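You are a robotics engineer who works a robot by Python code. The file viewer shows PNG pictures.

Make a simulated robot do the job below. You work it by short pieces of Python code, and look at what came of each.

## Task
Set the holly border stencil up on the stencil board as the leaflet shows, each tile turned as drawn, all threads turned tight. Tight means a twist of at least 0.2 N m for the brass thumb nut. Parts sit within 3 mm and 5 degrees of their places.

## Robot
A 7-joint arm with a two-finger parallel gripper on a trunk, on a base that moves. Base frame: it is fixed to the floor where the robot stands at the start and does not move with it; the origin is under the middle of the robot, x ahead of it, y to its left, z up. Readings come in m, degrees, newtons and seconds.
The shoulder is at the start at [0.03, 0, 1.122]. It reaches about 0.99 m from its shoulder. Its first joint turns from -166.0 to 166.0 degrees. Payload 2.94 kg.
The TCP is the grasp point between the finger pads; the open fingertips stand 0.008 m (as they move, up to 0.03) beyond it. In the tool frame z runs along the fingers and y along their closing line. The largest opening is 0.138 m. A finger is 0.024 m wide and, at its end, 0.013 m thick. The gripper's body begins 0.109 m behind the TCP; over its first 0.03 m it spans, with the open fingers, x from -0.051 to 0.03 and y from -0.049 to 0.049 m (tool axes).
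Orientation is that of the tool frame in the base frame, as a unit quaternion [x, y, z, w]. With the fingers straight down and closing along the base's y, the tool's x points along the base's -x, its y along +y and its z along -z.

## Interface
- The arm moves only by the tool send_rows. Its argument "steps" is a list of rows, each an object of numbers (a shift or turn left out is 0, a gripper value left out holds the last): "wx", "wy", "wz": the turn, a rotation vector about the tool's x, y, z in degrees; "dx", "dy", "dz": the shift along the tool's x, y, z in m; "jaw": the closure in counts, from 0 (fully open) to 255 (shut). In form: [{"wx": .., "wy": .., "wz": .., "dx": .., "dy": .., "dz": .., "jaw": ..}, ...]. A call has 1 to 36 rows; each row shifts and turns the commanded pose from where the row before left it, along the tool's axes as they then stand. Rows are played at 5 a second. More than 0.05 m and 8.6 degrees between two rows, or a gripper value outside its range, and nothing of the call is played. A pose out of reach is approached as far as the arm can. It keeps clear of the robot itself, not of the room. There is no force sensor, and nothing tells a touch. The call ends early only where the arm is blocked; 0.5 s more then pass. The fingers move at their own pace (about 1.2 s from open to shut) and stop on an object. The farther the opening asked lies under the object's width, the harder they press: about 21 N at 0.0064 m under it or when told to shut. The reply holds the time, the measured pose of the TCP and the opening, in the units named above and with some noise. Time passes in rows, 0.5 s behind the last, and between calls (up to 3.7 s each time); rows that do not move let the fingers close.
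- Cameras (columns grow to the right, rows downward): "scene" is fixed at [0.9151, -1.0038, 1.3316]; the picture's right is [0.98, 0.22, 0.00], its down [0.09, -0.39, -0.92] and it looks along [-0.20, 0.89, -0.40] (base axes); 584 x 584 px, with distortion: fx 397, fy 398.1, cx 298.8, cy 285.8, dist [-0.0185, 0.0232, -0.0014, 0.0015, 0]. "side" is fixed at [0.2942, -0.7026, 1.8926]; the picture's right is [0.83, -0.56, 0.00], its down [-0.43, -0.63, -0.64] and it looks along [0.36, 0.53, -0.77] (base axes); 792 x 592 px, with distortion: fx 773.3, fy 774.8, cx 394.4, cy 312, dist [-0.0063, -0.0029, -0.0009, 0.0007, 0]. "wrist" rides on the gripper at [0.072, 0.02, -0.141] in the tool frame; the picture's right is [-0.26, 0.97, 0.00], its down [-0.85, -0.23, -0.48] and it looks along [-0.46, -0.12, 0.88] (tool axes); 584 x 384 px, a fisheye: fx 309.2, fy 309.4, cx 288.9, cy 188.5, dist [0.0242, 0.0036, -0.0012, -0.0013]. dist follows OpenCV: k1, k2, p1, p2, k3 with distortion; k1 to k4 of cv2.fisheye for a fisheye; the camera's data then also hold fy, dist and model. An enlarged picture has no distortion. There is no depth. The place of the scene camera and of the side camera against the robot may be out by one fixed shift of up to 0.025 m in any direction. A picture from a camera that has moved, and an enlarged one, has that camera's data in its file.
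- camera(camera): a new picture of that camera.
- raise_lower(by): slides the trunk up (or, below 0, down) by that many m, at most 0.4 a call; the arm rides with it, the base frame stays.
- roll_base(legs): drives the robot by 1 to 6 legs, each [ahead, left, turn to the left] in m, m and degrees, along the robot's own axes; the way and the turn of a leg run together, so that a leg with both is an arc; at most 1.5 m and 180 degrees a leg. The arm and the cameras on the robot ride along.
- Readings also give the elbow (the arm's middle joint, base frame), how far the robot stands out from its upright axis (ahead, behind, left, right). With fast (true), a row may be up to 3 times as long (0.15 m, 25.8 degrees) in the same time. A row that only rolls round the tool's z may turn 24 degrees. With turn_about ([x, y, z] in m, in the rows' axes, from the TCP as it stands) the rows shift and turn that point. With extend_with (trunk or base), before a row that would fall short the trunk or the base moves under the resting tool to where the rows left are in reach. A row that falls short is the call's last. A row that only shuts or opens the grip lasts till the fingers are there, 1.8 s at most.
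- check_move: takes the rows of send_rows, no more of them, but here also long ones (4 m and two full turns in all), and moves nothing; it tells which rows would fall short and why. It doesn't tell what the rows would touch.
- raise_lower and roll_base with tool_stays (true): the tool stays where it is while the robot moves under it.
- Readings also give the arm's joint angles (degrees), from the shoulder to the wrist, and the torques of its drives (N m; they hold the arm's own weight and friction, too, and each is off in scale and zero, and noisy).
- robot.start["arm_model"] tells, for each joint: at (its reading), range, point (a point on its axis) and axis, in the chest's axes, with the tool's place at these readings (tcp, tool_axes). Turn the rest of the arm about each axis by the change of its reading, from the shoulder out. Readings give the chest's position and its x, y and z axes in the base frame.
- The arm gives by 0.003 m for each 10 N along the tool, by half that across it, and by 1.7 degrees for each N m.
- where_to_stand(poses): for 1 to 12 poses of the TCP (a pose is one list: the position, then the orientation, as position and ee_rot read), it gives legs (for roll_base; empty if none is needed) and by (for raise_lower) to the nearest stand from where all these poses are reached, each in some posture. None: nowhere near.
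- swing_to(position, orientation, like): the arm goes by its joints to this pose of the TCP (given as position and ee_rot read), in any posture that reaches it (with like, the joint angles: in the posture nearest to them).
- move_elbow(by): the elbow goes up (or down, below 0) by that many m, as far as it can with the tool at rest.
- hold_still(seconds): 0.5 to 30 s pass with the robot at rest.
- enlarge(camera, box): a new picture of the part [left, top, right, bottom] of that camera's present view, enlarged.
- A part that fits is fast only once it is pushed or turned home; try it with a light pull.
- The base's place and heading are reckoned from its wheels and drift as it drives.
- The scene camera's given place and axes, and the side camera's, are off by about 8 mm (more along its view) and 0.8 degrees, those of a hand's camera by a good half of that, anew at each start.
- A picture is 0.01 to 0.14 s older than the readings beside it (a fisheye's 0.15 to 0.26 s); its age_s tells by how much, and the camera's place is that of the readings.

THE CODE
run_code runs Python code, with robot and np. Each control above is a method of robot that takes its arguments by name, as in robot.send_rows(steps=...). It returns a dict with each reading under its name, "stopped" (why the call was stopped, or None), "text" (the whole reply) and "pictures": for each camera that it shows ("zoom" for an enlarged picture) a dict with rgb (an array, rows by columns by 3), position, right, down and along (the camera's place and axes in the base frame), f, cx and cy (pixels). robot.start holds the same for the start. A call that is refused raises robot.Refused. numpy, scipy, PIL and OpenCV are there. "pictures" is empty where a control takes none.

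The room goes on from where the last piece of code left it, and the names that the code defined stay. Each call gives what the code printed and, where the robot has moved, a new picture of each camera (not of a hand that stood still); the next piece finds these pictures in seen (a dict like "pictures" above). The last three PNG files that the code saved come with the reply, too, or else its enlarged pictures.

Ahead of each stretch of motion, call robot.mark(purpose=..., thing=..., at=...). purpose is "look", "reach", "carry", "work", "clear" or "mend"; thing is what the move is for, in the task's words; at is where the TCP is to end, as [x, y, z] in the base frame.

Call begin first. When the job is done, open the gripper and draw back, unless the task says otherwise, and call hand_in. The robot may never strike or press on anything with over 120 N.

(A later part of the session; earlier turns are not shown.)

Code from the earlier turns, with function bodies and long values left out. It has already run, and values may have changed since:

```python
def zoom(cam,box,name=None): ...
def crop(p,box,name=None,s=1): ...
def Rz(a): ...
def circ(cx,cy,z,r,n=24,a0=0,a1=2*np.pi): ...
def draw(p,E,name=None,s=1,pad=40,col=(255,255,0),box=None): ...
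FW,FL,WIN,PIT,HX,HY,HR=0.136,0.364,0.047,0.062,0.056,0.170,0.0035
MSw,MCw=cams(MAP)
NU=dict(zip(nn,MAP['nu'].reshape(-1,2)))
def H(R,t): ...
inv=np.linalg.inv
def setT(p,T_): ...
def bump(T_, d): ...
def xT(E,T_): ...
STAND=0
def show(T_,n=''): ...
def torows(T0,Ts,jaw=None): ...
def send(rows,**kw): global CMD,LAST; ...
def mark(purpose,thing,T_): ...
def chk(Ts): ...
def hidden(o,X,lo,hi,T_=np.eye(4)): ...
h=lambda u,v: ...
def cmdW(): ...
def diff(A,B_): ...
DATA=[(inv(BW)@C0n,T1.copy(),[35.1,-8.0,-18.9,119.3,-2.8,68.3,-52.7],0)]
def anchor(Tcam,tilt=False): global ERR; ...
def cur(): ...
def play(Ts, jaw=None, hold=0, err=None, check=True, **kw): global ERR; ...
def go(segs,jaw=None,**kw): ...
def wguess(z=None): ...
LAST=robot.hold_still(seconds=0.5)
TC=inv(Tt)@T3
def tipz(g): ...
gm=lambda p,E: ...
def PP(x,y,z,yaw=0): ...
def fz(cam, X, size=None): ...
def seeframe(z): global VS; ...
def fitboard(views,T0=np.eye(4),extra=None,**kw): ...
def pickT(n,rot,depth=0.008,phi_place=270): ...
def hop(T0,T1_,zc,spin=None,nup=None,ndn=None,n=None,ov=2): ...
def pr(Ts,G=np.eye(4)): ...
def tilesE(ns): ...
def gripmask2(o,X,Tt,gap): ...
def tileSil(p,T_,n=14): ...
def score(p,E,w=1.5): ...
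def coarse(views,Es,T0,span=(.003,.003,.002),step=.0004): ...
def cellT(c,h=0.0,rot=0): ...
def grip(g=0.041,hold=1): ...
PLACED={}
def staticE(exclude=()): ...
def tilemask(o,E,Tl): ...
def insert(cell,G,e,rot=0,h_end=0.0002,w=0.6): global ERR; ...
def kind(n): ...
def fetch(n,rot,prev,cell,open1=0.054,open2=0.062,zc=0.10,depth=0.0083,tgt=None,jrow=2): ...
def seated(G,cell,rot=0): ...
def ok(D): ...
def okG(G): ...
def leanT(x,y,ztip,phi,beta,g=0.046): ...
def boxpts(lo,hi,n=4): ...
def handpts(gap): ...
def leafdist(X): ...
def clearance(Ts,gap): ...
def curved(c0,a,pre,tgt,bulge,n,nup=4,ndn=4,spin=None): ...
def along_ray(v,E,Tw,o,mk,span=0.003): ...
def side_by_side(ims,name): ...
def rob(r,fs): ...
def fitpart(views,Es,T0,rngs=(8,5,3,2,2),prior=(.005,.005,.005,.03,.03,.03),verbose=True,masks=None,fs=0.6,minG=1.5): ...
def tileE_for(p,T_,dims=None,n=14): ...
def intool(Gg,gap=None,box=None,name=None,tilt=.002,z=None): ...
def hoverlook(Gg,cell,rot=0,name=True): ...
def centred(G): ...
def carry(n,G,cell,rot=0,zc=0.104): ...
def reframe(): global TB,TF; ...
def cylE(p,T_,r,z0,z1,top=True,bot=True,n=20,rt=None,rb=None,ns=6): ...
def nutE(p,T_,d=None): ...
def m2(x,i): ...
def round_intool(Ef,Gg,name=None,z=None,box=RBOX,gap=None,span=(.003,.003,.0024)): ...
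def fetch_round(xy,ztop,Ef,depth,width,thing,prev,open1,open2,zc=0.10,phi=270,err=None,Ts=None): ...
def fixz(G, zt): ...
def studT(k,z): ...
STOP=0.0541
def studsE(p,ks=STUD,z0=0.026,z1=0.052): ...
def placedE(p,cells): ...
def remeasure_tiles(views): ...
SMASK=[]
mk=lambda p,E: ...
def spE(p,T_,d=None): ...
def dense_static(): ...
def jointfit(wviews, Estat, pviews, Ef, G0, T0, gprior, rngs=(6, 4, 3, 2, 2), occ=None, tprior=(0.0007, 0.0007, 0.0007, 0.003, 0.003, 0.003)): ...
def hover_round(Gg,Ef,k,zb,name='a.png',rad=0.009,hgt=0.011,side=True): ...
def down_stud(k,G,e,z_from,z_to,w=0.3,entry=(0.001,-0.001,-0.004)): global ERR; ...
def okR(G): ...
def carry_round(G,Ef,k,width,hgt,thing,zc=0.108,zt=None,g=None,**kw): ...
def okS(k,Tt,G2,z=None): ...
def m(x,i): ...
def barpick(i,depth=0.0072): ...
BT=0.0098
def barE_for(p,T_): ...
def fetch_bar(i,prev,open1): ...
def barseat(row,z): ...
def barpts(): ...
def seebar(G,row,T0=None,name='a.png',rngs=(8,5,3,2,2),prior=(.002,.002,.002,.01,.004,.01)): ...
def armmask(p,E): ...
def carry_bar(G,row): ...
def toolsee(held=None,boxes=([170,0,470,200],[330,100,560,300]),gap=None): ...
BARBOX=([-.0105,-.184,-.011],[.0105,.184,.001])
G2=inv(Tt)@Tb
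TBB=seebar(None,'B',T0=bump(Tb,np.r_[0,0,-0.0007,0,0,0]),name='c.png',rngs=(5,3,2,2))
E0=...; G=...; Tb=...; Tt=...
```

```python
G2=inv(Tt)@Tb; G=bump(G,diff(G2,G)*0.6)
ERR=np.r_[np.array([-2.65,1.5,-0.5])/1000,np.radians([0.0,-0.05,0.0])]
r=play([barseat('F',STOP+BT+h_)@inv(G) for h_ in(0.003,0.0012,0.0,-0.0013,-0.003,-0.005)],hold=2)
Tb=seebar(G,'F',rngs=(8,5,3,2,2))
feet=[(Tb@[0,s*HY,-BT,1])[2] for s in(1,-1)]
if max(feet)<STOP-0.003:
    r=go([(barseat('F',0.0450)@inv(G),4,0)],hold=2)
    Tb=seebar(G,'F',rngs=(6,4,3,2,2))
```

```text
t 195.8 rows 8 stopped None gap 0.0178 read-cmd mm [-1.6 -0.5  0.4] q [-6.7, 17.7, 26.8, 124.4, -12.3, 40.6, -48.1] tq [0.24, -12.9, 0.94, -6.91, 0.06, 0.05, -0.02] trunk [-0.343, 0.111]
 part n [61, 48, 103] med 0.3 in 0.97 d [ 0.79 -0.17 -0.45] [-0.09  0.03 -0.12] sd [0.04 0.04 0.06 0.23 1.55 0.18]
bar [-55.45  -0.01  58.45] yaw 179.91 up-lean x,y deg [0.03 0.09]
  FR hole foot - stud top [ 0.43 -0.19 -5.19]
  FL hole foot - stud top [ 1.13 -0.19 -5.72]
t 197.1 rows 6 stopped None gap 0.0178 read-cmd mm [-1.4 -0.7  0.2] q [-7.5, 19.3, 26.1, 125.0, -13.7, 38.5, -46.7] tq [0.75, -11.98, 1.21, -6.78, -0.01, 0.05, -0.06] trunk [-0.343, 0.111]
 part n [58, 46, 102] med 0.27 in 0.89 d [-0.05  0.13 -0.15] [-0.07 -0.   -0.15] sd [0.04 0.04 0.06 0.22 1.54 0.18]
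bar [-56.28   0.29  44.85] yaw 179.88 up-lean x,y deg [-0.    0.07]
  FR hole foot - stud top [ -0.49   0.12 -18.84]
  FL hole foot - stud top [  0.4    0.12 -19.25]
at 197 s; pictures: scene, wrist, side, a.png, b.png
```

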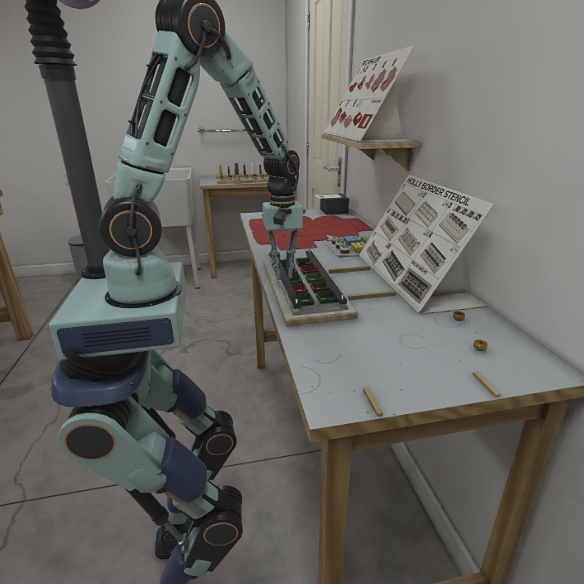

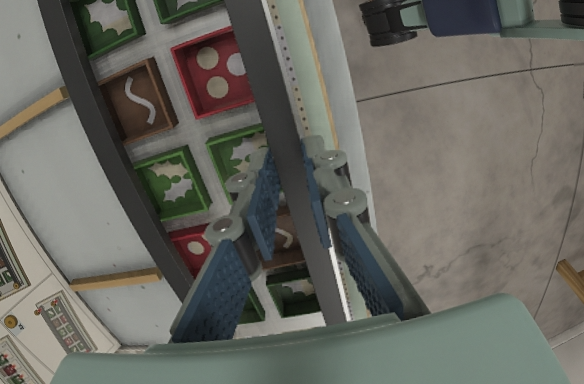

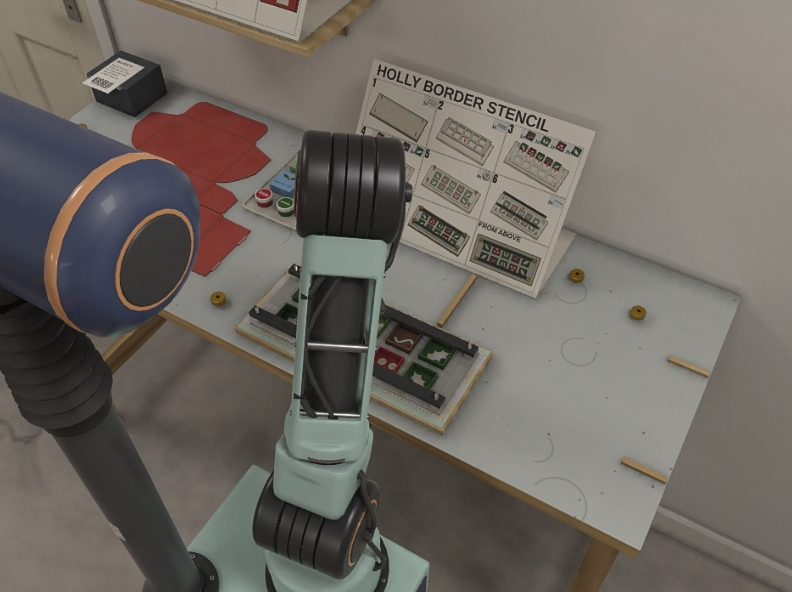

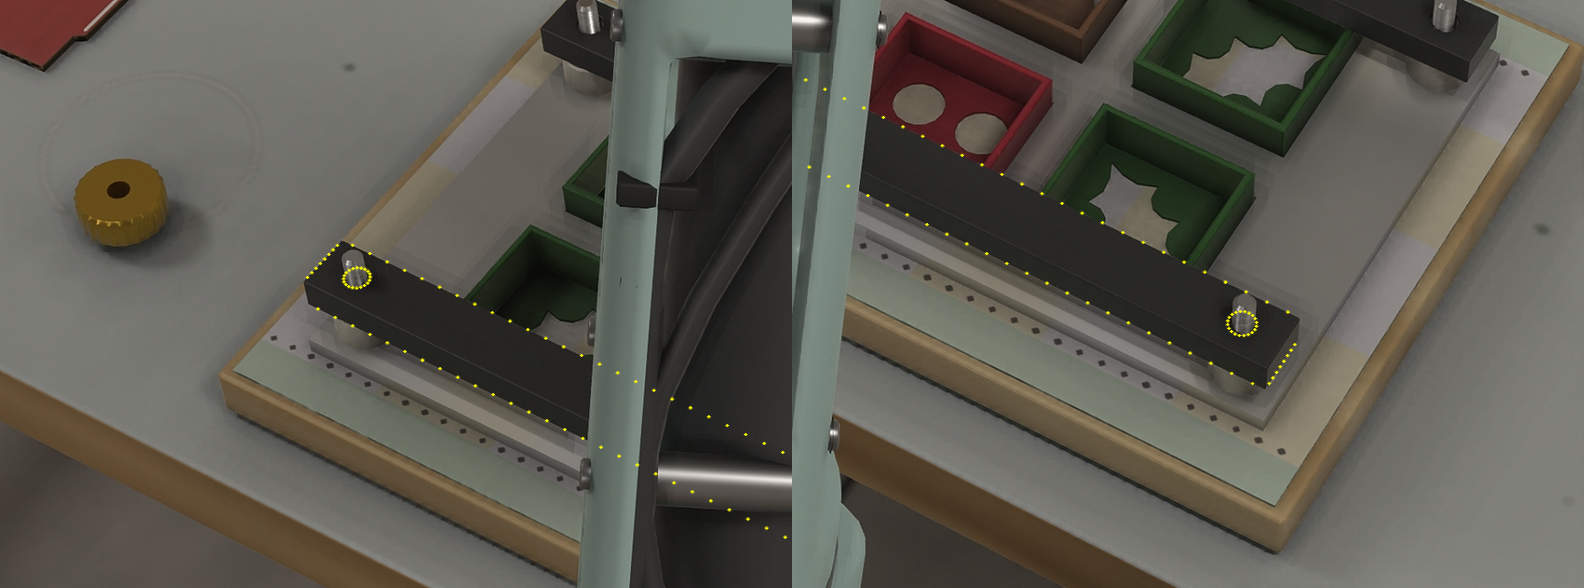

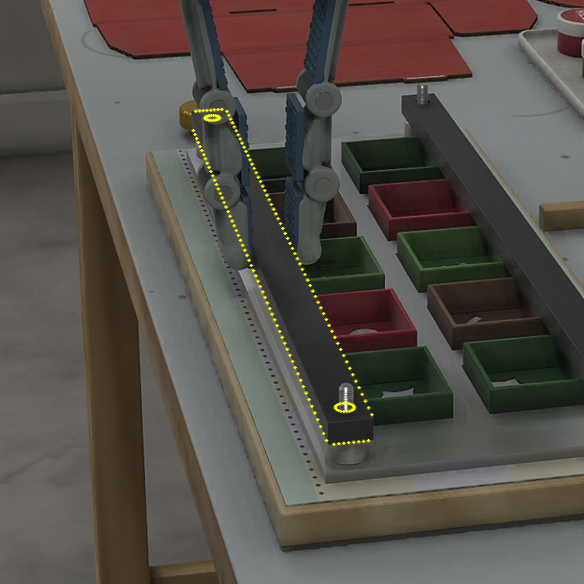

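```python
TBF=Tb.copy(); SMASK.append((*BARBOX,TBF))
def m2(x,i):
    p=MCw; a=np.arctan2(*(p['position'][:2]-NU['nL'])[::-1])
    return xT(np.vstack([cylE(p,PP(*NU['nL'],0),x[0],0.0,0.003,top=False,n=12,ns=3)]),PP(*NU['nL'],x[1]))
v=fz('scene',[*NU['nL'],0.008],0.3); crop(v,[0,0,584,584],'b.png')
ND=[0.01295,0.0104,0.0032,0.0065,0.0157]
def nutE(p,T_,d=None):
    r,h_,ri,rc,ht=ND
    o=(inv(T_)@np.r_[p['position'],1])[:3]; a=np.arctan2(o[1],o[0])
    E=[cylE(p,T_,r,-h_,0,rt=r-0.0003,rb=r-0.0003,n=28),circ(0,0,0,ri,20)]
    if o[2]<0.7*np.hypot(*o[:2]): E.append(circ(0,0,-ht,rc,12,a-1.0,a+1.15))
    return np.vstack(E)
RBOX=[240,110,340,210]
EP=np.r_[np.array([-1.9,1.2,-0.7])/1000,0,0,0]
G=fetch_round(NU['nR'],0.0157,nutE,0.011,0.026,'brass thumb nut','clamp bar',0.028,0.038,zc=0.104)
```

```text
-56 0 73 | -56 0 86 | -49 -8 99 | -27 -31 104 | 2 -63 104 | 32 -94 104 | 61 -125 104 | 90 -157 104 | 119 -188 104 | 148 -219 104 | 178 -251 104 | 207 -282 104 | 236 -313 104 | 265 -345 104 | 287 -368 98 | 294 -376 81 | 294 -376 58 | 294 -376 40 | 294 -376 35
 clearance leaflet, wall, shelf mm [ 66.  90. 291.]
t 197.7 rows 1 stopped None gap 0.0283 read-cmd mm [-1.4 -0.8  0.2] q [-7.5, 19.4, 26.1, 125.0, -13.7, 38.5, -46.7] tq [0.52, -12.55, 0.91, -6.66, 0.03, -0.12, -0.09] trunk [-0.343, 0.111]
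t 202.2 rows 21 stopped None gap 0.0378 read-cmd mm [0.2 0.2 0.3] q [19.1, 72.2, 15.8, 30.4, -15.5, 78.5, -100.9] tq [0.34, -27.3, 0.97, -8.78, -0.03, -0.19, 0.0] trunk [-0.343, 0.111]
 part n [68] med 0.67 in 0.65 d [ 0.    0.17 -0.27] [-0.01  0.02 -0.  ] sd [0.04 0.01 0.08 0.76 0.78 0.  ]
in tool [ 0.3   1.37 19.45] yaw -90.00 up-lean x,y deg [0.02 0.01]
wanted [ 0.   -0.   18.82] yaw -90.00 up-lean x,y deg [ 0. -0.]
at 202 s; pictures: scene, wrist, side, b.png, a.png
```

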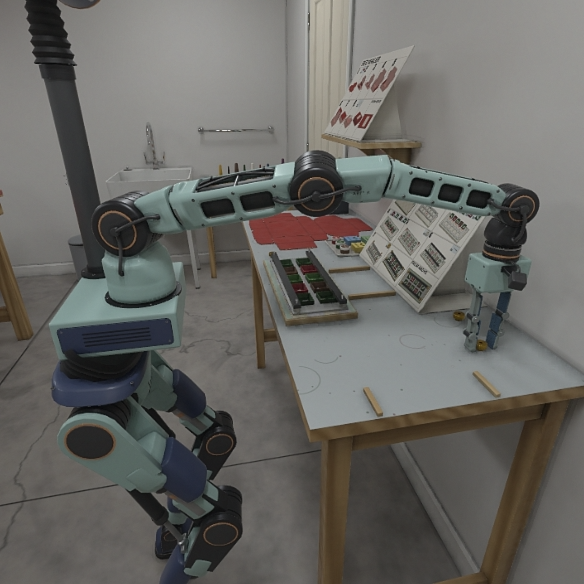

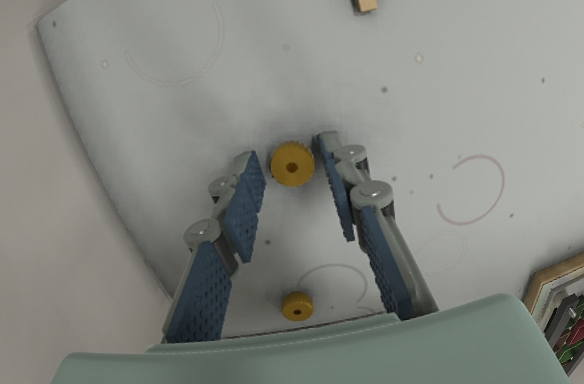

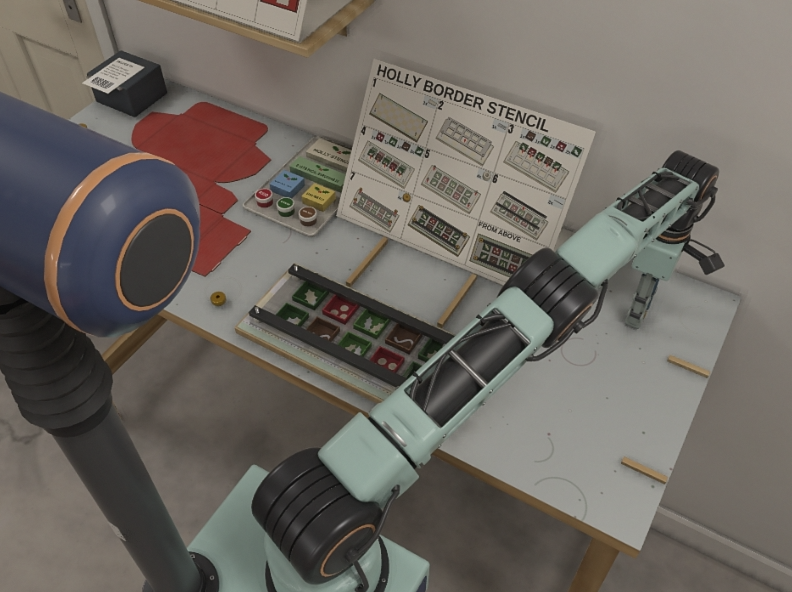

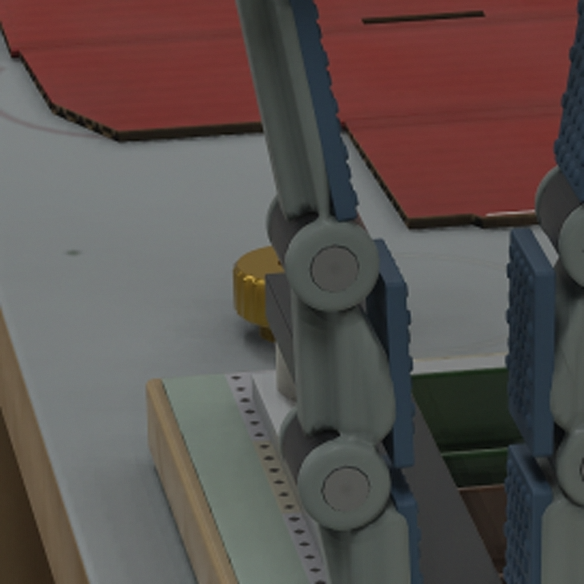

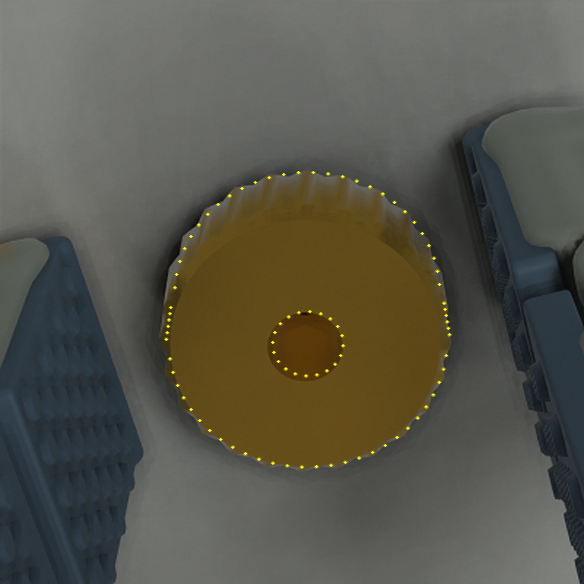

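```python
NH=0.0157; ND[2]=0.0034
def nutT(k,z,phi): return studT(k,z)@H(Rz(np.radians(phi-270)),[0,0,0])
def hover_nut(Gg,k,name='a.png',side=True,zb=None,gpr=(.001,.0003,.001,.002,.003,1e-5),fresh=True):
    gap=LAST['finger_gap']; z=zoom('wrist',RBOX); T0=cur(); G_=Gg
    if fresh: G_,_=round_intool(nutE,Gg,z=setT(z,TC),span=(.002,.001,0)); G_=fixz(G_,Gg[2,3]); G_[:3,:3]=Gg[:3,:3]
    zs=[zoom('wrist',[130,30,450,240]),zoom('wrist',[130,150,450,330])]; p0=setT(z,T0@TC); o=p0['position']
    E1=dense_static(); E2=np.vstack([xT((lambda e:e[e[:,2]>-0.003])(tileE_for(p0,T_,n=8)),T_) for T_ in PLACED.values()])
    E1=E1[~tilemask(o,E1,list(PLACED.values()))]; E=np.vstack([E1,E2])
    m=np.zeros(len(E),bool)
    for lo,hi,T_ in SMASK: m|=hidden(o,E,lo,hi,T_)
    E=np.vstack([E[~m]]+[(lambda e:e[(e[:,2]>0.04)])(xT(barE_for(p0,T_),T_)) for T_ in(TBB,TBF)])
    m=gripmask2(o,E,T0,gap)|hidden(o,E,[-.014,-.014,-NH],[.014,.014,.001],T0@G_)
    for T_ in NUTS.values(): m|=hidden(o,E,[-.014,-.014,-NH],[.014,.014,.001],T_)
    E=E[~m]; Tw=T0@G_
    vs=[fz('scene',Tw[:3,3]-[0,0,.005],0.6)]+([fz('side',Tw[:3,3],0.6)] if side else [])
    Tt,G_=jointfit(zs,E,[z]+vs,nutE,G_,T0,gpr,occ=lambda p,E: armmask(p,E) if p.get('cam')=='side' else np.zeros(len(E),bool))
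    e=diff(Tt,cmdW()); DATA.append((cmdW(),Tt@TC,LAST['joint angles'],STAND)); print(' seen-cmd',(e[:3]*1000).round(2),np.degrees(e[3:]).round(2))
    T2_=Tt@G_; print(' nut foot - stud top',(((T2_@[0,0,-NH,1])[:3]-studT(k,STOP)[:3,3])*1000).round(2),'nut top z %.2f'%(T2_[2,3]*1000)); show(G_,' in tool')
    allv=[setT(z,Tt@TC)]+vs
    side_by_side([draw(p,np.vstack([xT(nutE(p,T2_),T2_),studsE(p,[k],z0=0.045)]),s=2 if p.get('cam') else 1,pad=50 if p.get('cam') else 120) for p in allv],name)
    return G_,Tt,e
NUTS={}
E0=np.r_[np.array([-2.3,1.4,-0.9])/1000,np.radians([0.0,-0.05,0.0])]
G=fixz(G,0.0191); G[1,3]=0.00035; G[:3,:3]=Rz(-np.pi/2)@np.diag([1,-1,-1.])
hov=nutT('FR',STOP+0.003+NH,352)@inv(G); show(hov)
Ts=hop(cur(),hov,0.108,ndn=3); pr(Ts,G); clearance(Ts,0.026)
print(robot.check_move(steps=torows(cmdW(),[bump(T_,-E0) for T_ in Ts]))['text'])
```

```text
[ -56.55 -169.42   91.9 ] yaw -8.00 up-lean x,y deg [-0. -0.]
294 -377 22 | 294 -377 40 | 294 -377 64 | 286 -372 83 | 262 -358 89 | 230 -339 89 | 199 -320 89 | 167 -301 89 | 135 -283 89 | 103 -264 89 | 71 -245 89 | 39 -226 89 | 8 -207 89 | -24 -189 89 | -48 -175 85 | -56 -170 76 | -56 -170 73
 clearance leaflet, wall, shelf mm [ 99.  90. 422.]
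every row is in reach
at 202 s; pictures: scene, wrist, side
```

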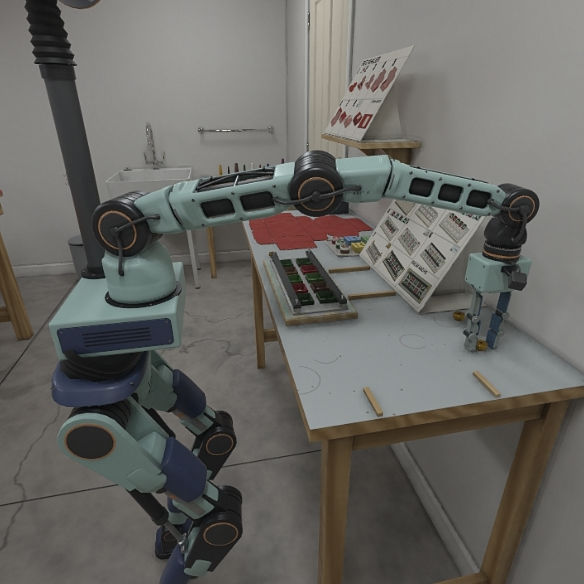

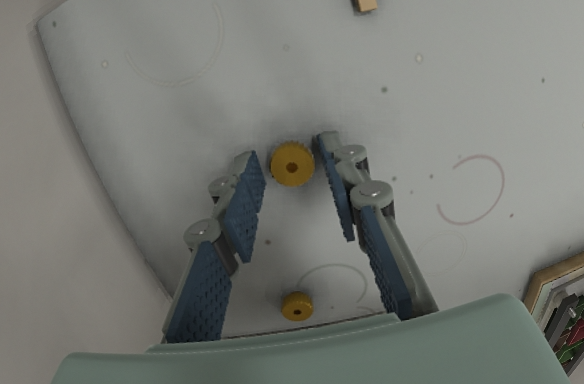

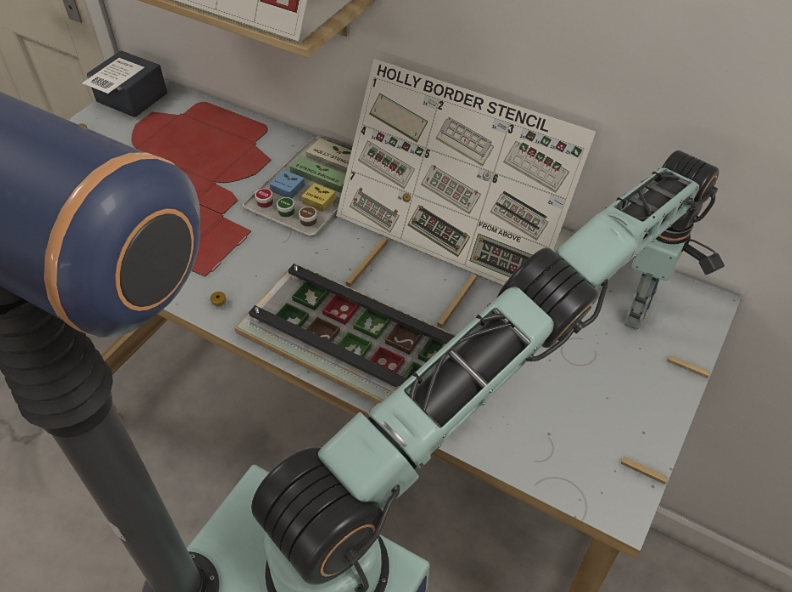

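```python
import inspect
print({k:v for k,v in LAST.items() if k not in('pictures','text')})
show(G,'G'); show(cur(),'cur'); show(hov,'hov'); pr(Ts); print(ERR,E0,EP,ND,STAND)
print(LAST['text'])
```

```text
{'stopped': None, 'time': 202.2, 'position': [1.1326, -0.2063, 0.8926], 'ee_rot': [0.851, -0.526, 0.002, 0.001], 'finger_gap': 0.0378, 'joint angles': [19.1, 72.2, 15.8, 30.4, -15.5, 78.5, -100.9], 'joint torques': [0.34, -27.3, 0.97, -8.78, -0.03, -0.19, 0.0], 'elbow': [0.7914, -0.2901, 1.202], "joints allow a turn about the tool's z of": [280.0, -70.0], 'trunk travel left (down, up)': [-0.343, 0.111], 'robot x, y, heading': [0.4173, -0.3557, 26.8], 'stands out': [0.755, 0.283, 0.283, 0.283], 'chest position': [0.4169, -0.3578, 1.123], 'chest axes': [[0.8945, 0.447, 0.0], [-0.447, 0.8945, 0.0], [0.0, 0.0, 1.0]]}
G [ 0.46  0.35 19.1 ] yaw -90.00 up-lean x,y deg [-0. -0.]
cur [ 294.5  -376.05   34.52] yaw -90.00 up-lean x,y deg [ 0. -0.]
hov [ -56.55 -169.42   91.9 ] yaw -8.00 up-lean x,y deg [-0. -0.]
294 -376 41 | 294 -376 59 | 294 -376 84 | 287 -371 102 | 263 -357 108 | 231 -338 108 | 199 -320 108 | 167 -301 108 | 135 -282 108 | 103 -263 108 | 71 -245 108 | 39 -226 108 | 7 -207 108 | -25 -188 108 | -49 -174 104 | -57 -169 96 | -57 -169 92
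[-0.0019  0.0012 -0.0007  0.      0.      0.    ] [-0.0023  0.0014 -0.0009  0.     -0.0009  0.    ] [-0.0019  0.0012 -0.0007  0.      0.      0.    ] [0.01295, 0.0104, 0.0034, 0.0065, 0.0157] 0
time: 202.2
position: [1.1326, -0.2063, 0.8926]
ee_rot: [0.851, -0.526, 0.002, 0.001]
finger_gap: 0.0378
joint angles: [19.1, 72.2, 15.8, 30.4, -15.5, 78.5, -100.9]
joint torques: [0.34, -27.3, 0.97, -8.78, -0.03, -0.19, 0.0]
elbow: [0.7914, -0.2901, 1.202]
joints allow a turn about the tool's z of: [280.0, -70.0]
trunk travel left (down, up): [-0.343, 0.111]
robot x, y, heading: [0.4173, -0.3557, 26.8]
stands out: [0.755, 0.283, 0.283, 0.283]
chest position: [0.4169, -0.3578, 1.123]
chest axes: [[0.8945, 0.447, 0.0], [-0.447, 0.8945, 0.0], [0.0, 0.0, 1.0]]
at 202 s; pictures: none, as the robot has not moved
```

```python
send([{'jaw':255}]); mark('carry','brass thumb nut',hov); play(Ts,hold=2,err=E0)
G,Tt,e=hover_nut(G,'FR')
```

```text
t 202.9 rows 1 stopped None gap 0.0254 read-cmd mm [0.1 0.1 0.3] q [19.1, 72.2, 15.8, 30.4, -15.5, 78.5, -100.9] tq [0.35, -26.78, 1.14, -9.02, -0.04, -0.03, -0.01] trunk [-0.343, 0.111]
t 206.8 rows 19 stopped None gap 0.0254 read-cmd mm [-0.5 -0.1  2.6] q [39.2, 10.9, 46.3, 133.6, -12.3, 39.4, -155.8] tq [0.85, -8.7, 1.0, -6.95, 0.07, -0.01, -0.06] trunk [-0.343, 0.111]
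 part n [62] med 0.54 in 0.73 d [ 0.37  0.12 -1.48] [0.01 0.05 0.  ] sd [0.04 0.02 0.1  0.77 0.78 0.  ]
 joint n [229, 127, 62, 7, 54] med [0.16, 0.13, 0.72, 0.38, 0.78] tool d [-0.34  0.44  0.54] [ 0.06 -0.02  0.11] G d [ 0.24  0.07 -0.57] [ 0. -0.  0.]
 seen-cmd [-2.64  1.84 -0.36] [ 0.06 -0.07  0.11]
 nut foot - stud top [-0.56  0.6   4.11] nut top z 73.91
 in tool [ 0.21  0.27 18.53] yaw -90.00 up-lean x,y deg [-0. -0.]
at 207 s; pictures: scene, wrist, side, a.png
```

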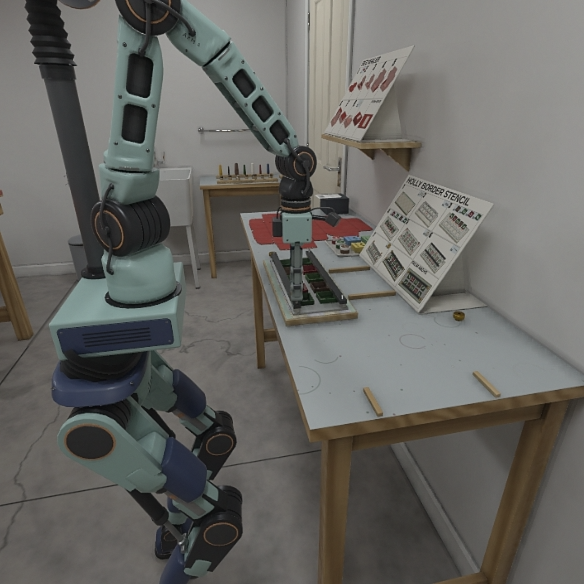

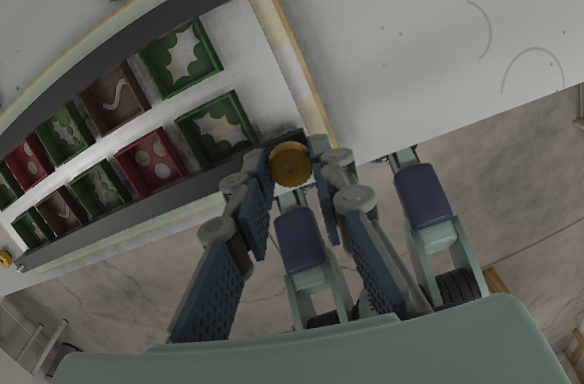

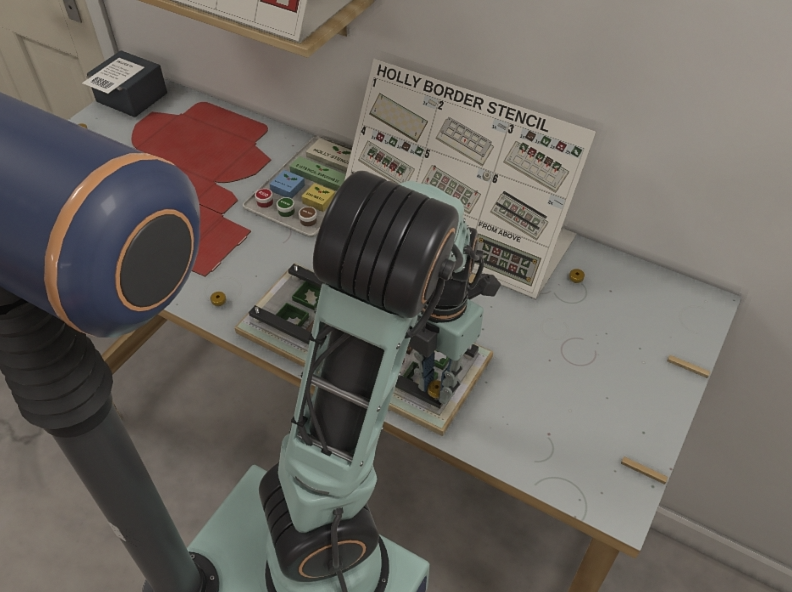

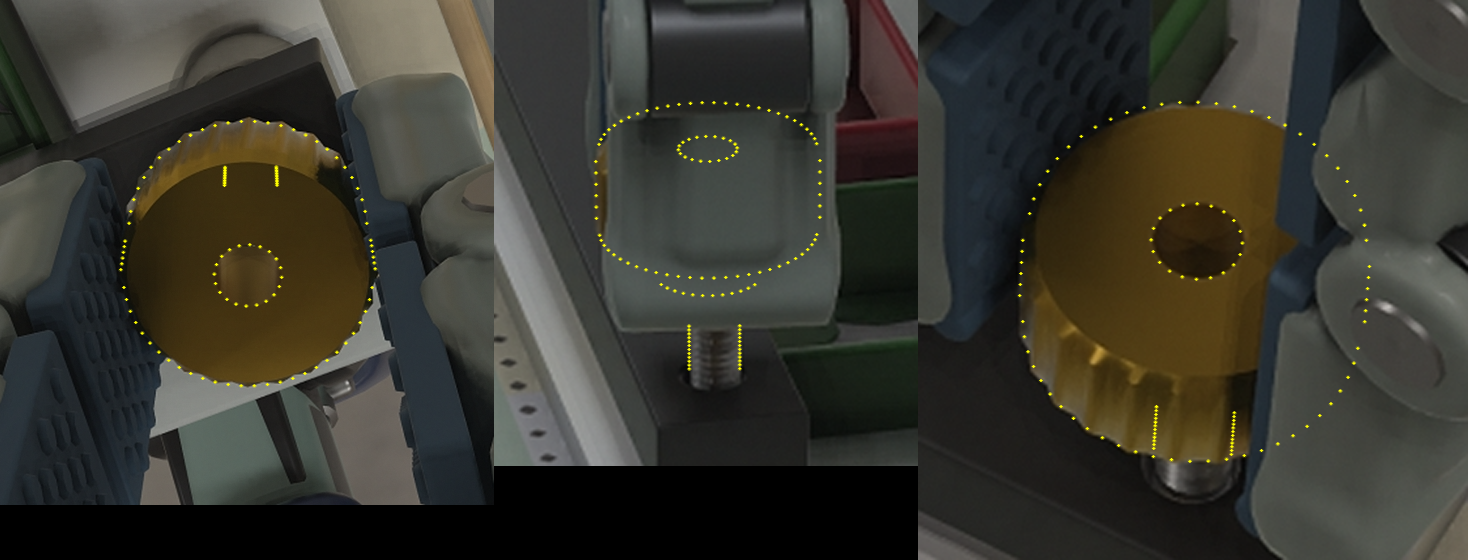

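```python
for d in DATA[-26:]:
    e_=diff(d[1]@inv(TC),d[0]); print((d[0][:3,3]*1000).round(0), 'J7',d[2][6],(e_[:3]*1000).round(2),np.degrees(e_[3:]).round(2))
```

```text
[  34. -135.   67.] J7 -94.4 [-2.45  3.23 -0.98] [0.05 0.13 0.01]
[  34. -135.   67.] J7 -94.4 [-2.45  3.23 -0.98] [0.04 0.13 0.01]
[  34. -134.   58.] J7 -94.7 [-2.19  2.26 -0.19] [ 0.01  0.09 -0.16]
[-29. 121.  65.] J7 -31.5 [-2.67  2.58 -0.91] [ 0.07 -0.29 -0.11]
[-29. 121.  57.] J7 -31.5 [-3.09  1.79 -0.76] [ 0.1  -0.47 -0.2 ]
[-28.  59.  66.] J7 -38.8 [-1.89  1.91 -1.03] [-0.33 -0.   -0.15]
[-29.  60.  58.] J7 -38.7 [-1.84  1.91 -0.71] [-0.17 -0.06 -0.01]
[-28.  -2.  66.] J7 -47.7 [-2.33  2.76 -0.86] [-0.17 -0.22 -0.17]
[-28.  -2.  58.] J7 -47.1 [-2.4   2.27 -1.07] [-0.04 -0.1  -0.01]
[-28. -64.  65.] J7 -58.4 [-2.73  2.47 -0.97] [-0.11 -0.19  0.09]
[-28. -64.  57.] J7 -57.7 [-2.45  2.36 -0.88] [-0.06 -0.17 -0.05]
[ -28. -127.   65.] J7 -68.8 [-1.76  1.37 -0.36] [ 0.11  0.02 -0.01]
[ -28. -127.   57.] J7 -67.8 [-1.71  2.09 -0.22] [0.2  0.09 0.26]
[ -54. -173.   90.] J7 -80.0 [-1.18  1.33 -0.17] [0.83 0.63 0.1 ]
[ -54. -173.   90.] J7 -80.0 [-2.02  2.54 -1.68] [ 0.05 -0.16 -0.08]
[ -54. -173.   57.] J7 -76.2 [-1.67  2.33 -1.68] [ 0.01 -0.13 -0.05]
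[  59. -172.   90.] J7 -76.9 [-3.63  2.44 -1.65] [ 0.05  0.24 -0.13]
[  59. -172.   57.] J7 -75.2 [-2.28  2.43 -1.42] [ 0.03  0.06 -0.22]
[-54. 167.  90.] J7 -29.1 [-2.82  2.06 -2.35] [ 0.1  -0.17 -0.16]
[-53. 167.  58.] J7 -27.9 [-2.36  1.95 -1.71] [ 0.11 -0.2  -0.16]
[ 58. 167.  90.] J7 -39.0 [-2.1   0.96 -1.85] [-0.04 -0.06 -0.11]
[ 58. 168.  57.] J7 -38.1 [-2.63  1.93 -1.44] [-0.09 -0.13 -0.1 ]
[58. -2. 93.] J7 -54.5 [-2.31  0.98 -1.01] [ 0.   -0.09 -0.27]
[58. -0. 90.] J7 -54.5 [-2.76  1.79 -0.21] [0.05 0.03 0.03]
[-53.  -1.  92.] J7 -48.8 [-3.    1.53 -0.37] [-0.03 -0.02  0.05]
[ -54. -171.   93.] J7 -155.8 [-2.64  1.84 -0.36] [ 0.06 -0.07  0.11]
at 207 s; pictures: none, as the robot has not moved
```

```python
E0=np.array([-0.00235,0.0018,-0.0007,0,-0.0009,0])
G[:3,3]=[0.0003,0.0001,0.0188]
z0=(cur()@G)[2,3]; z1=STOP+NH-0.0013
Ts=[nutT('FR',z0+(z1-z0)*s,352)@inv(G) for s in (0.4,0.8,1.0)]
r=play(Ts,hold=2,err=E0)
G2,Tt,e=hover_nut(G,'FR')
```

```text
t 207.9 rows 5 stopped None gap 0.0254 read-cmd mm [-0.7 -0.3  1.1] q [38.7, 11.7, 45.8, 134.0, -13.4, 38.5, -154.9] tq [0.39, -8.01, 0.85, -6.49, -0.02, 0.2, -0.06] trunk [-0.343, 0.111]
 part n [62] med 0.5 in 0.71 d [ 0.16  0.07 -1.03] [0.   0.05 0.  ] sd [0.04 0.02 0.1  0.78 0.77 0.  ]
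 joint n [220, 123, 65, 5, 54] med [0.15, 0.13, 0.61, 0.73, 0.76] tool d [-0.38 -0.32  0.03] [ 0.07 -0.01 -0.01] G d [ 0.04  0.04 -0.11] [-0.01 -0.01  0.  ]
 seen-cmd [-2.73  1.48 -0.67] [ 0.07 -0.06 -0.01]
 nut foot - stud top [-0.56 -0.45 -1.16] nut top z 68.64
 in tool [ 0.15  0.29 18.69] yaw -90.00 up-lean x,y deg [-0.02  0.01]
at 208 s; pictures: scene, wrist, side, a.png
```

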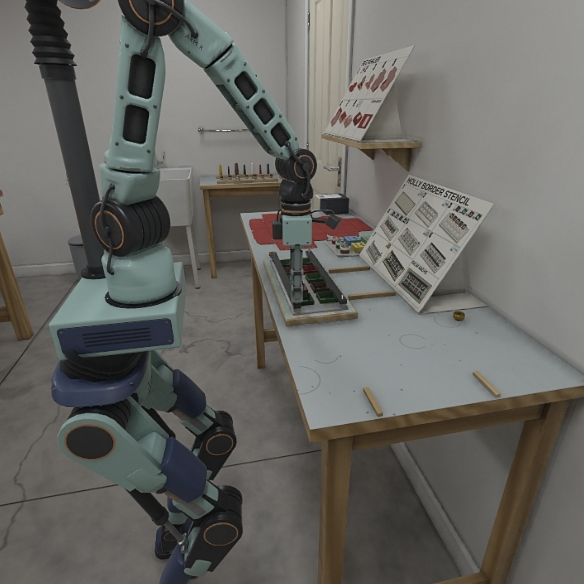

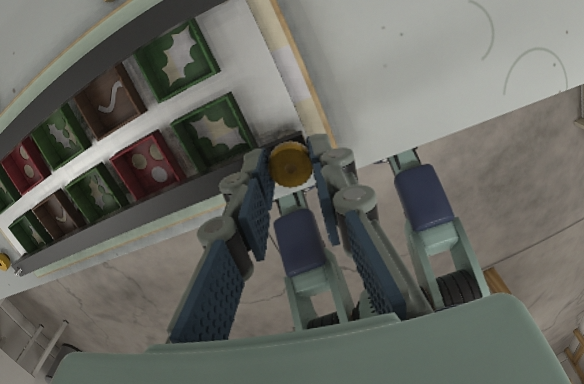

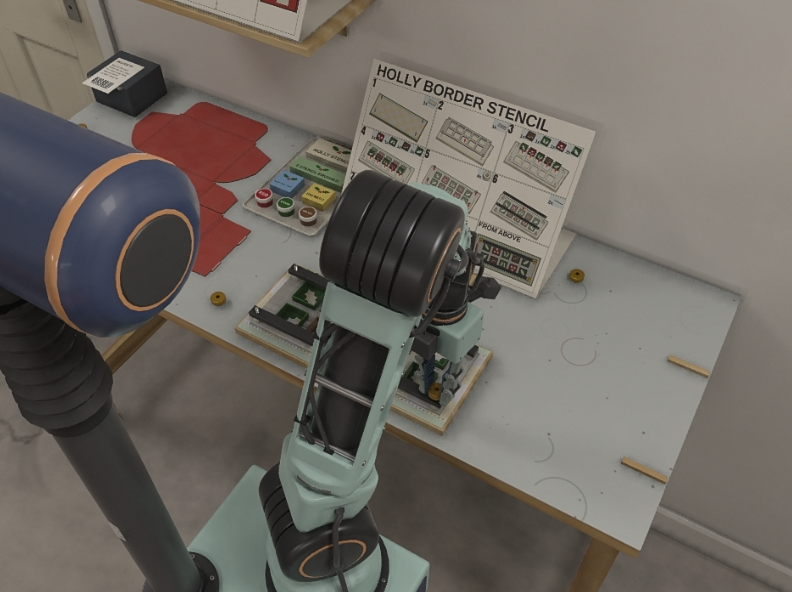

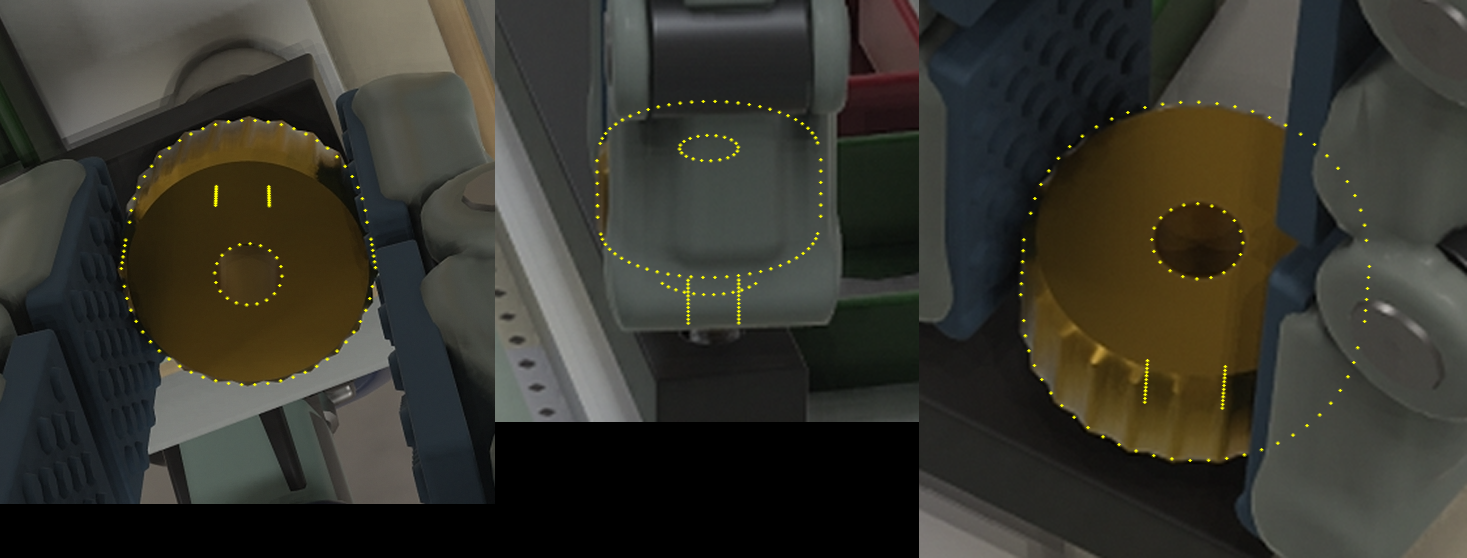

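```python
z0=(cur()@G)[2,3]; z1=z0-0.0025
Ts=[nutT('FR',z0+(z1-z0)*s,352)@inv(G) for s in (0.6,1.0)]
E0[0]=-0.0025
r=play(Ts,hold=2,err=E0)
G2,Tt,e=hover_nut(G,'FR')
```

```text
t 208.8 rows 4 stopped None gap 0.0254 read-cmd mm [-0.9 -0.3  0.8] q [38.4, 12.2, 45.5, 134.0, -14.0, 38.1, -154.4] tq [0.67, -9.09, 1.04, -6.25, -0.09, 0.13, -0.01] trunk [-0.343, 0.111]
 part n [65] med 0.56 in 0.72 d [ 0.29  0.08 -1.3 ] [0.01 0.06 0.  ] sd [0.04 0.02 0.1  0.77 0.78 0.  ]
 joint n [217, 122, 65, 5, 51] med [0.14, 0.12, 0.7, 0.42, 0.73] tool d [-0.2  -0.16  0.  ] [ 0.02 -0.02  0.04] G d [-0.    0.05 -0.08] [-0.01 -0.01 -0.  ]
 seen-cmd [-2.7   1.64 -0.7 ] [ 0.02 -0.07  0.04]
 nut foot - stud top [-0.4  -0.3  -3.72] nut top z 66.08
 in tool [ 0.11  0.28 18.72] yaw -90.00 up-lean x,y deg [-0.02  0.  ]
at 209 s; pictures: scene, wrist, side, a.png
```

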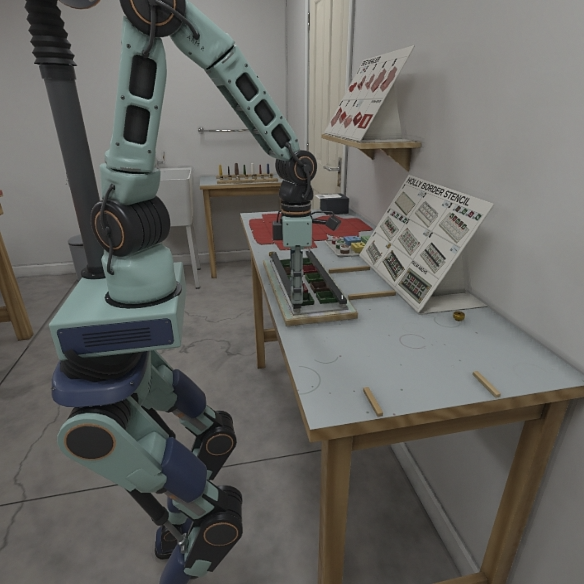

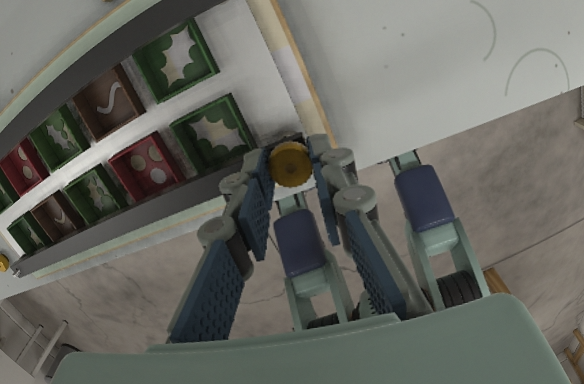

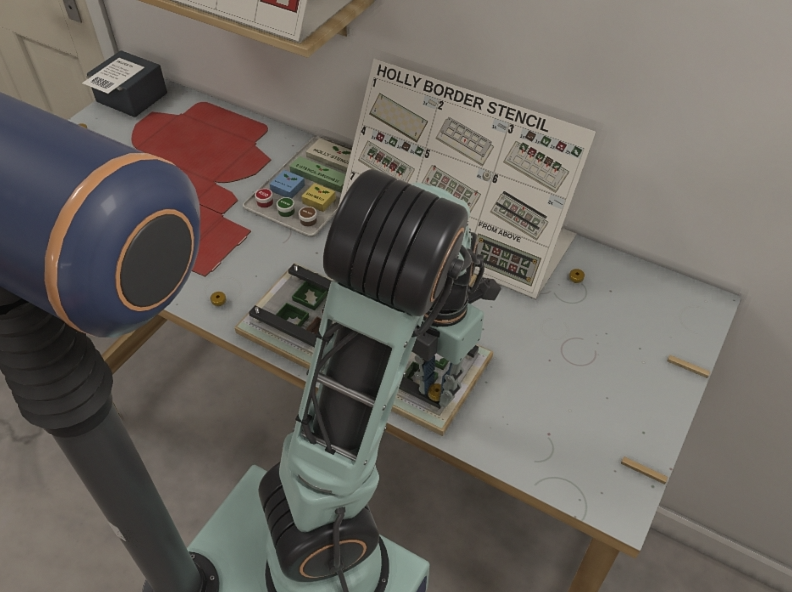

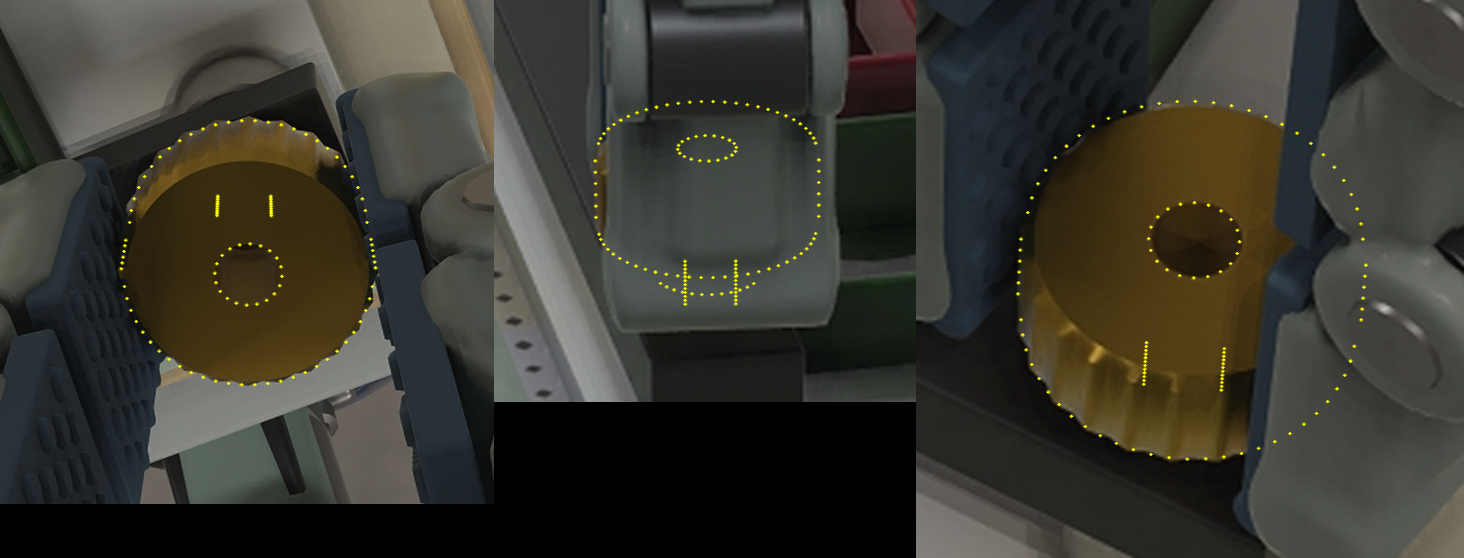

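```python
z0=(cur()@G)[2,3]; z1=z0-0.003
Ts=[nutT('FR',z0+(z1-z0)*s,352)@inv(G) for s in (0.6,1.0)]
r=play(Ts,hold=2,err=E0)
G2,Tt,e=hover_nut(G,'FR')
```

```text
t 209.7 rows 4 stopped None gap 0.0254 read-cmd mm [-0.8 -0.6  1.8] q [38.1, 12.5, 45.4, 134.0, -14.3, 38.0, -154.0] tq [1.04, -7.38, 0.82, -5.36, -0.06, -0.22, -0.02] trunk [-0.343, 0.111]
 part n [66] med 0.56 in 0.76 d [ 0.25  0.09 -1.27] [0.02 0.06 0.  ] sd [0.04 0.02 0.1  0.77 0.78 0.  ]
 joint n [213, 122, 63, 5, 49] med [0.16, 0.14, 0.59, 1.6, 0.71] tool d [-0.03  0.1   1.67] [ 0.12 -0.09  0.08] G d [ 0.04  0.02 -0.18] [0.01 0.   0.  ]
 seen-cmd [-2.53  1.9   0.97] [ 0.12 -0.14  0.08]
 nut foot - stud top [-0.16  0.04 -4.95] nut top z 64.85
 in tool [ 0.14  0.26 18.62] yaw -90.00 up-lean x,y deg [-0.   -0.01]
at 210 s; pictures: scene, wrist, side, a.png
```

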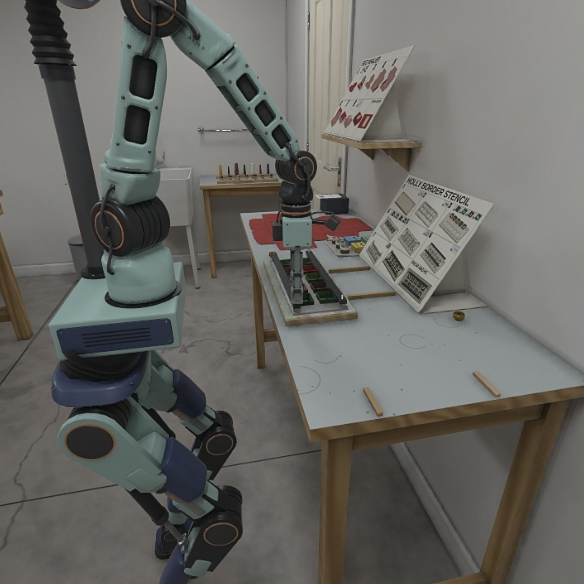

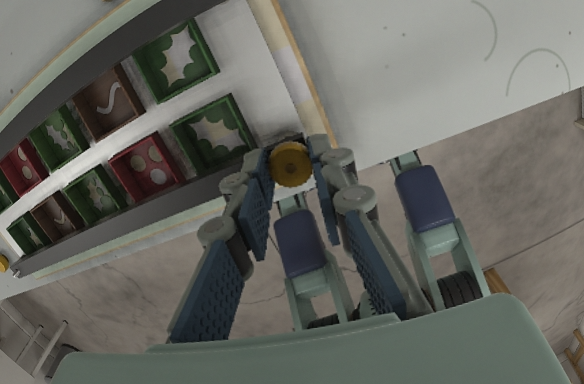

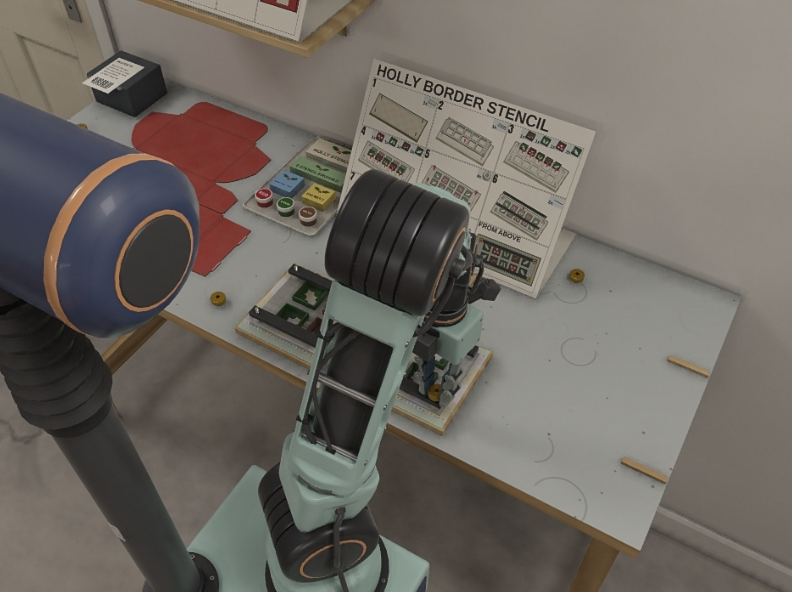

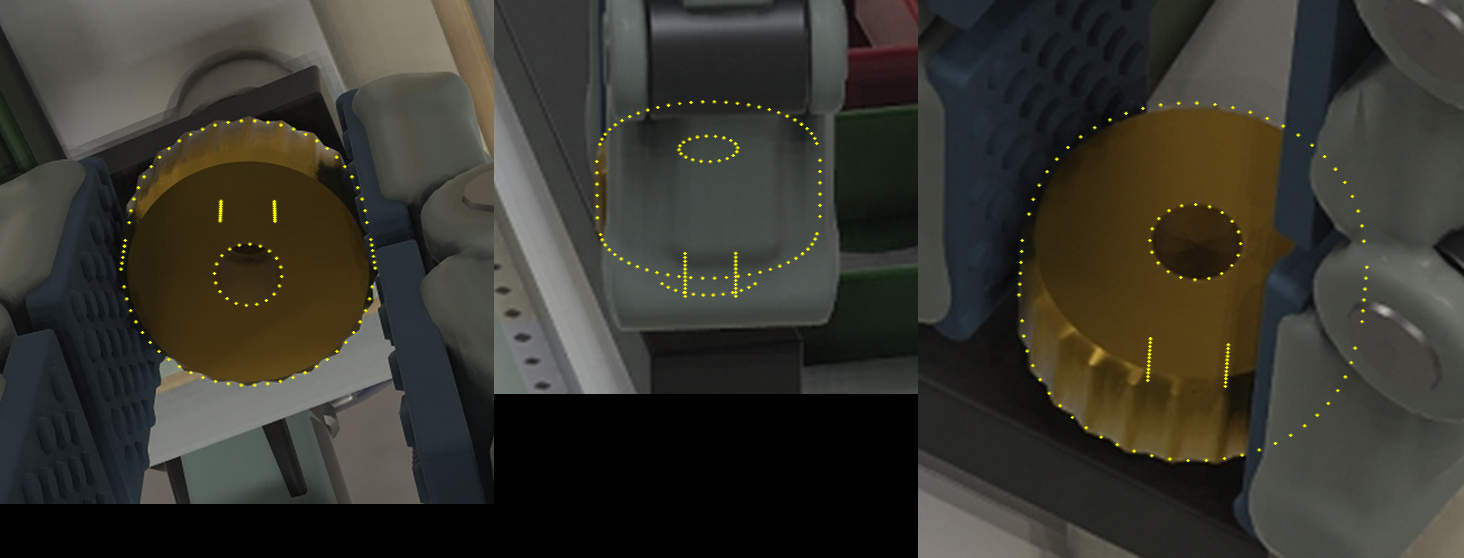

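```python
def rollrows(a,ramp=True):
    n=int(np.ceil(abs(a)/24+(0.9 if abs(a)>40 else 0))); w=np.ones(n)
    if n>2: 
        k=max(0.3,(abs(a)/24-(n-2))/2); k=min(k,1); w[0]=w[-1]=k
    w=w/w.sum()*a; assert np.abs(w).max()<=24.0001,w
    return [{'wz':float(np.clip(x,-23.999,23.999))} for x in w]
rows=rollrows(318)+[{},{}]; print([round(q.get('wz',0),1) for q in rows]); print(robot.check_move(steps=rows)['text'])
mark('work','brass thumb nut',cur()); r=send(rows)
G2,Tt,e=hover_nut(G,'FR')
```

```text
[7.0, 23.4, 23.4, 23.4, 23.4, 23.4, 23.4, 23.4, 23.4, 23.4, 23.4, 23.4, 23.4, 23.4, 7.0, 0, 0]
every row is in reach
t 213.2 rows 17 stopped None gap 0.0254 read-cmd mm [-0.6  0.2  1. ] q [-8.5, 9.1, -4.8, 134.1, 1.4, 36.8, 149.2] tq [1.61, -9.36, -1.33, -5.17, -0.49, 0.16, -0.04] trunk [-0.343, 0.111]
 part n [65] med 0.71 in 0.69 d [ 0.5  -0.22 -1.15] [0.01 0.07 0.  ] sd [0.05 0.02 0.1  0.77 0.78 0.  ]
 joint n [214, 83, 66, 49, 74] med [0.09, 0.05, 0.66, 0.6, 0.65] tool d [-0.09 -0.14  0.87] [ 0.06 -0.03 -0.09] G d [-0.04  0.02 -0.02] [-0.01 -0.01 -0.  ]
 seen-cmd [-2.59  1.66  0.17] [ 0.06 -0.08 -0.09]
 nut foot - stud top [-0.17 -0.17 -5.9 ] nut top z 63.90
 in tool [ 0.05  0.27 18.78] yaw -90.00 up-lean x,y deg [-0.01  0.  ]
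at 213 s; pictures: scene, wrist, side, a.png
```

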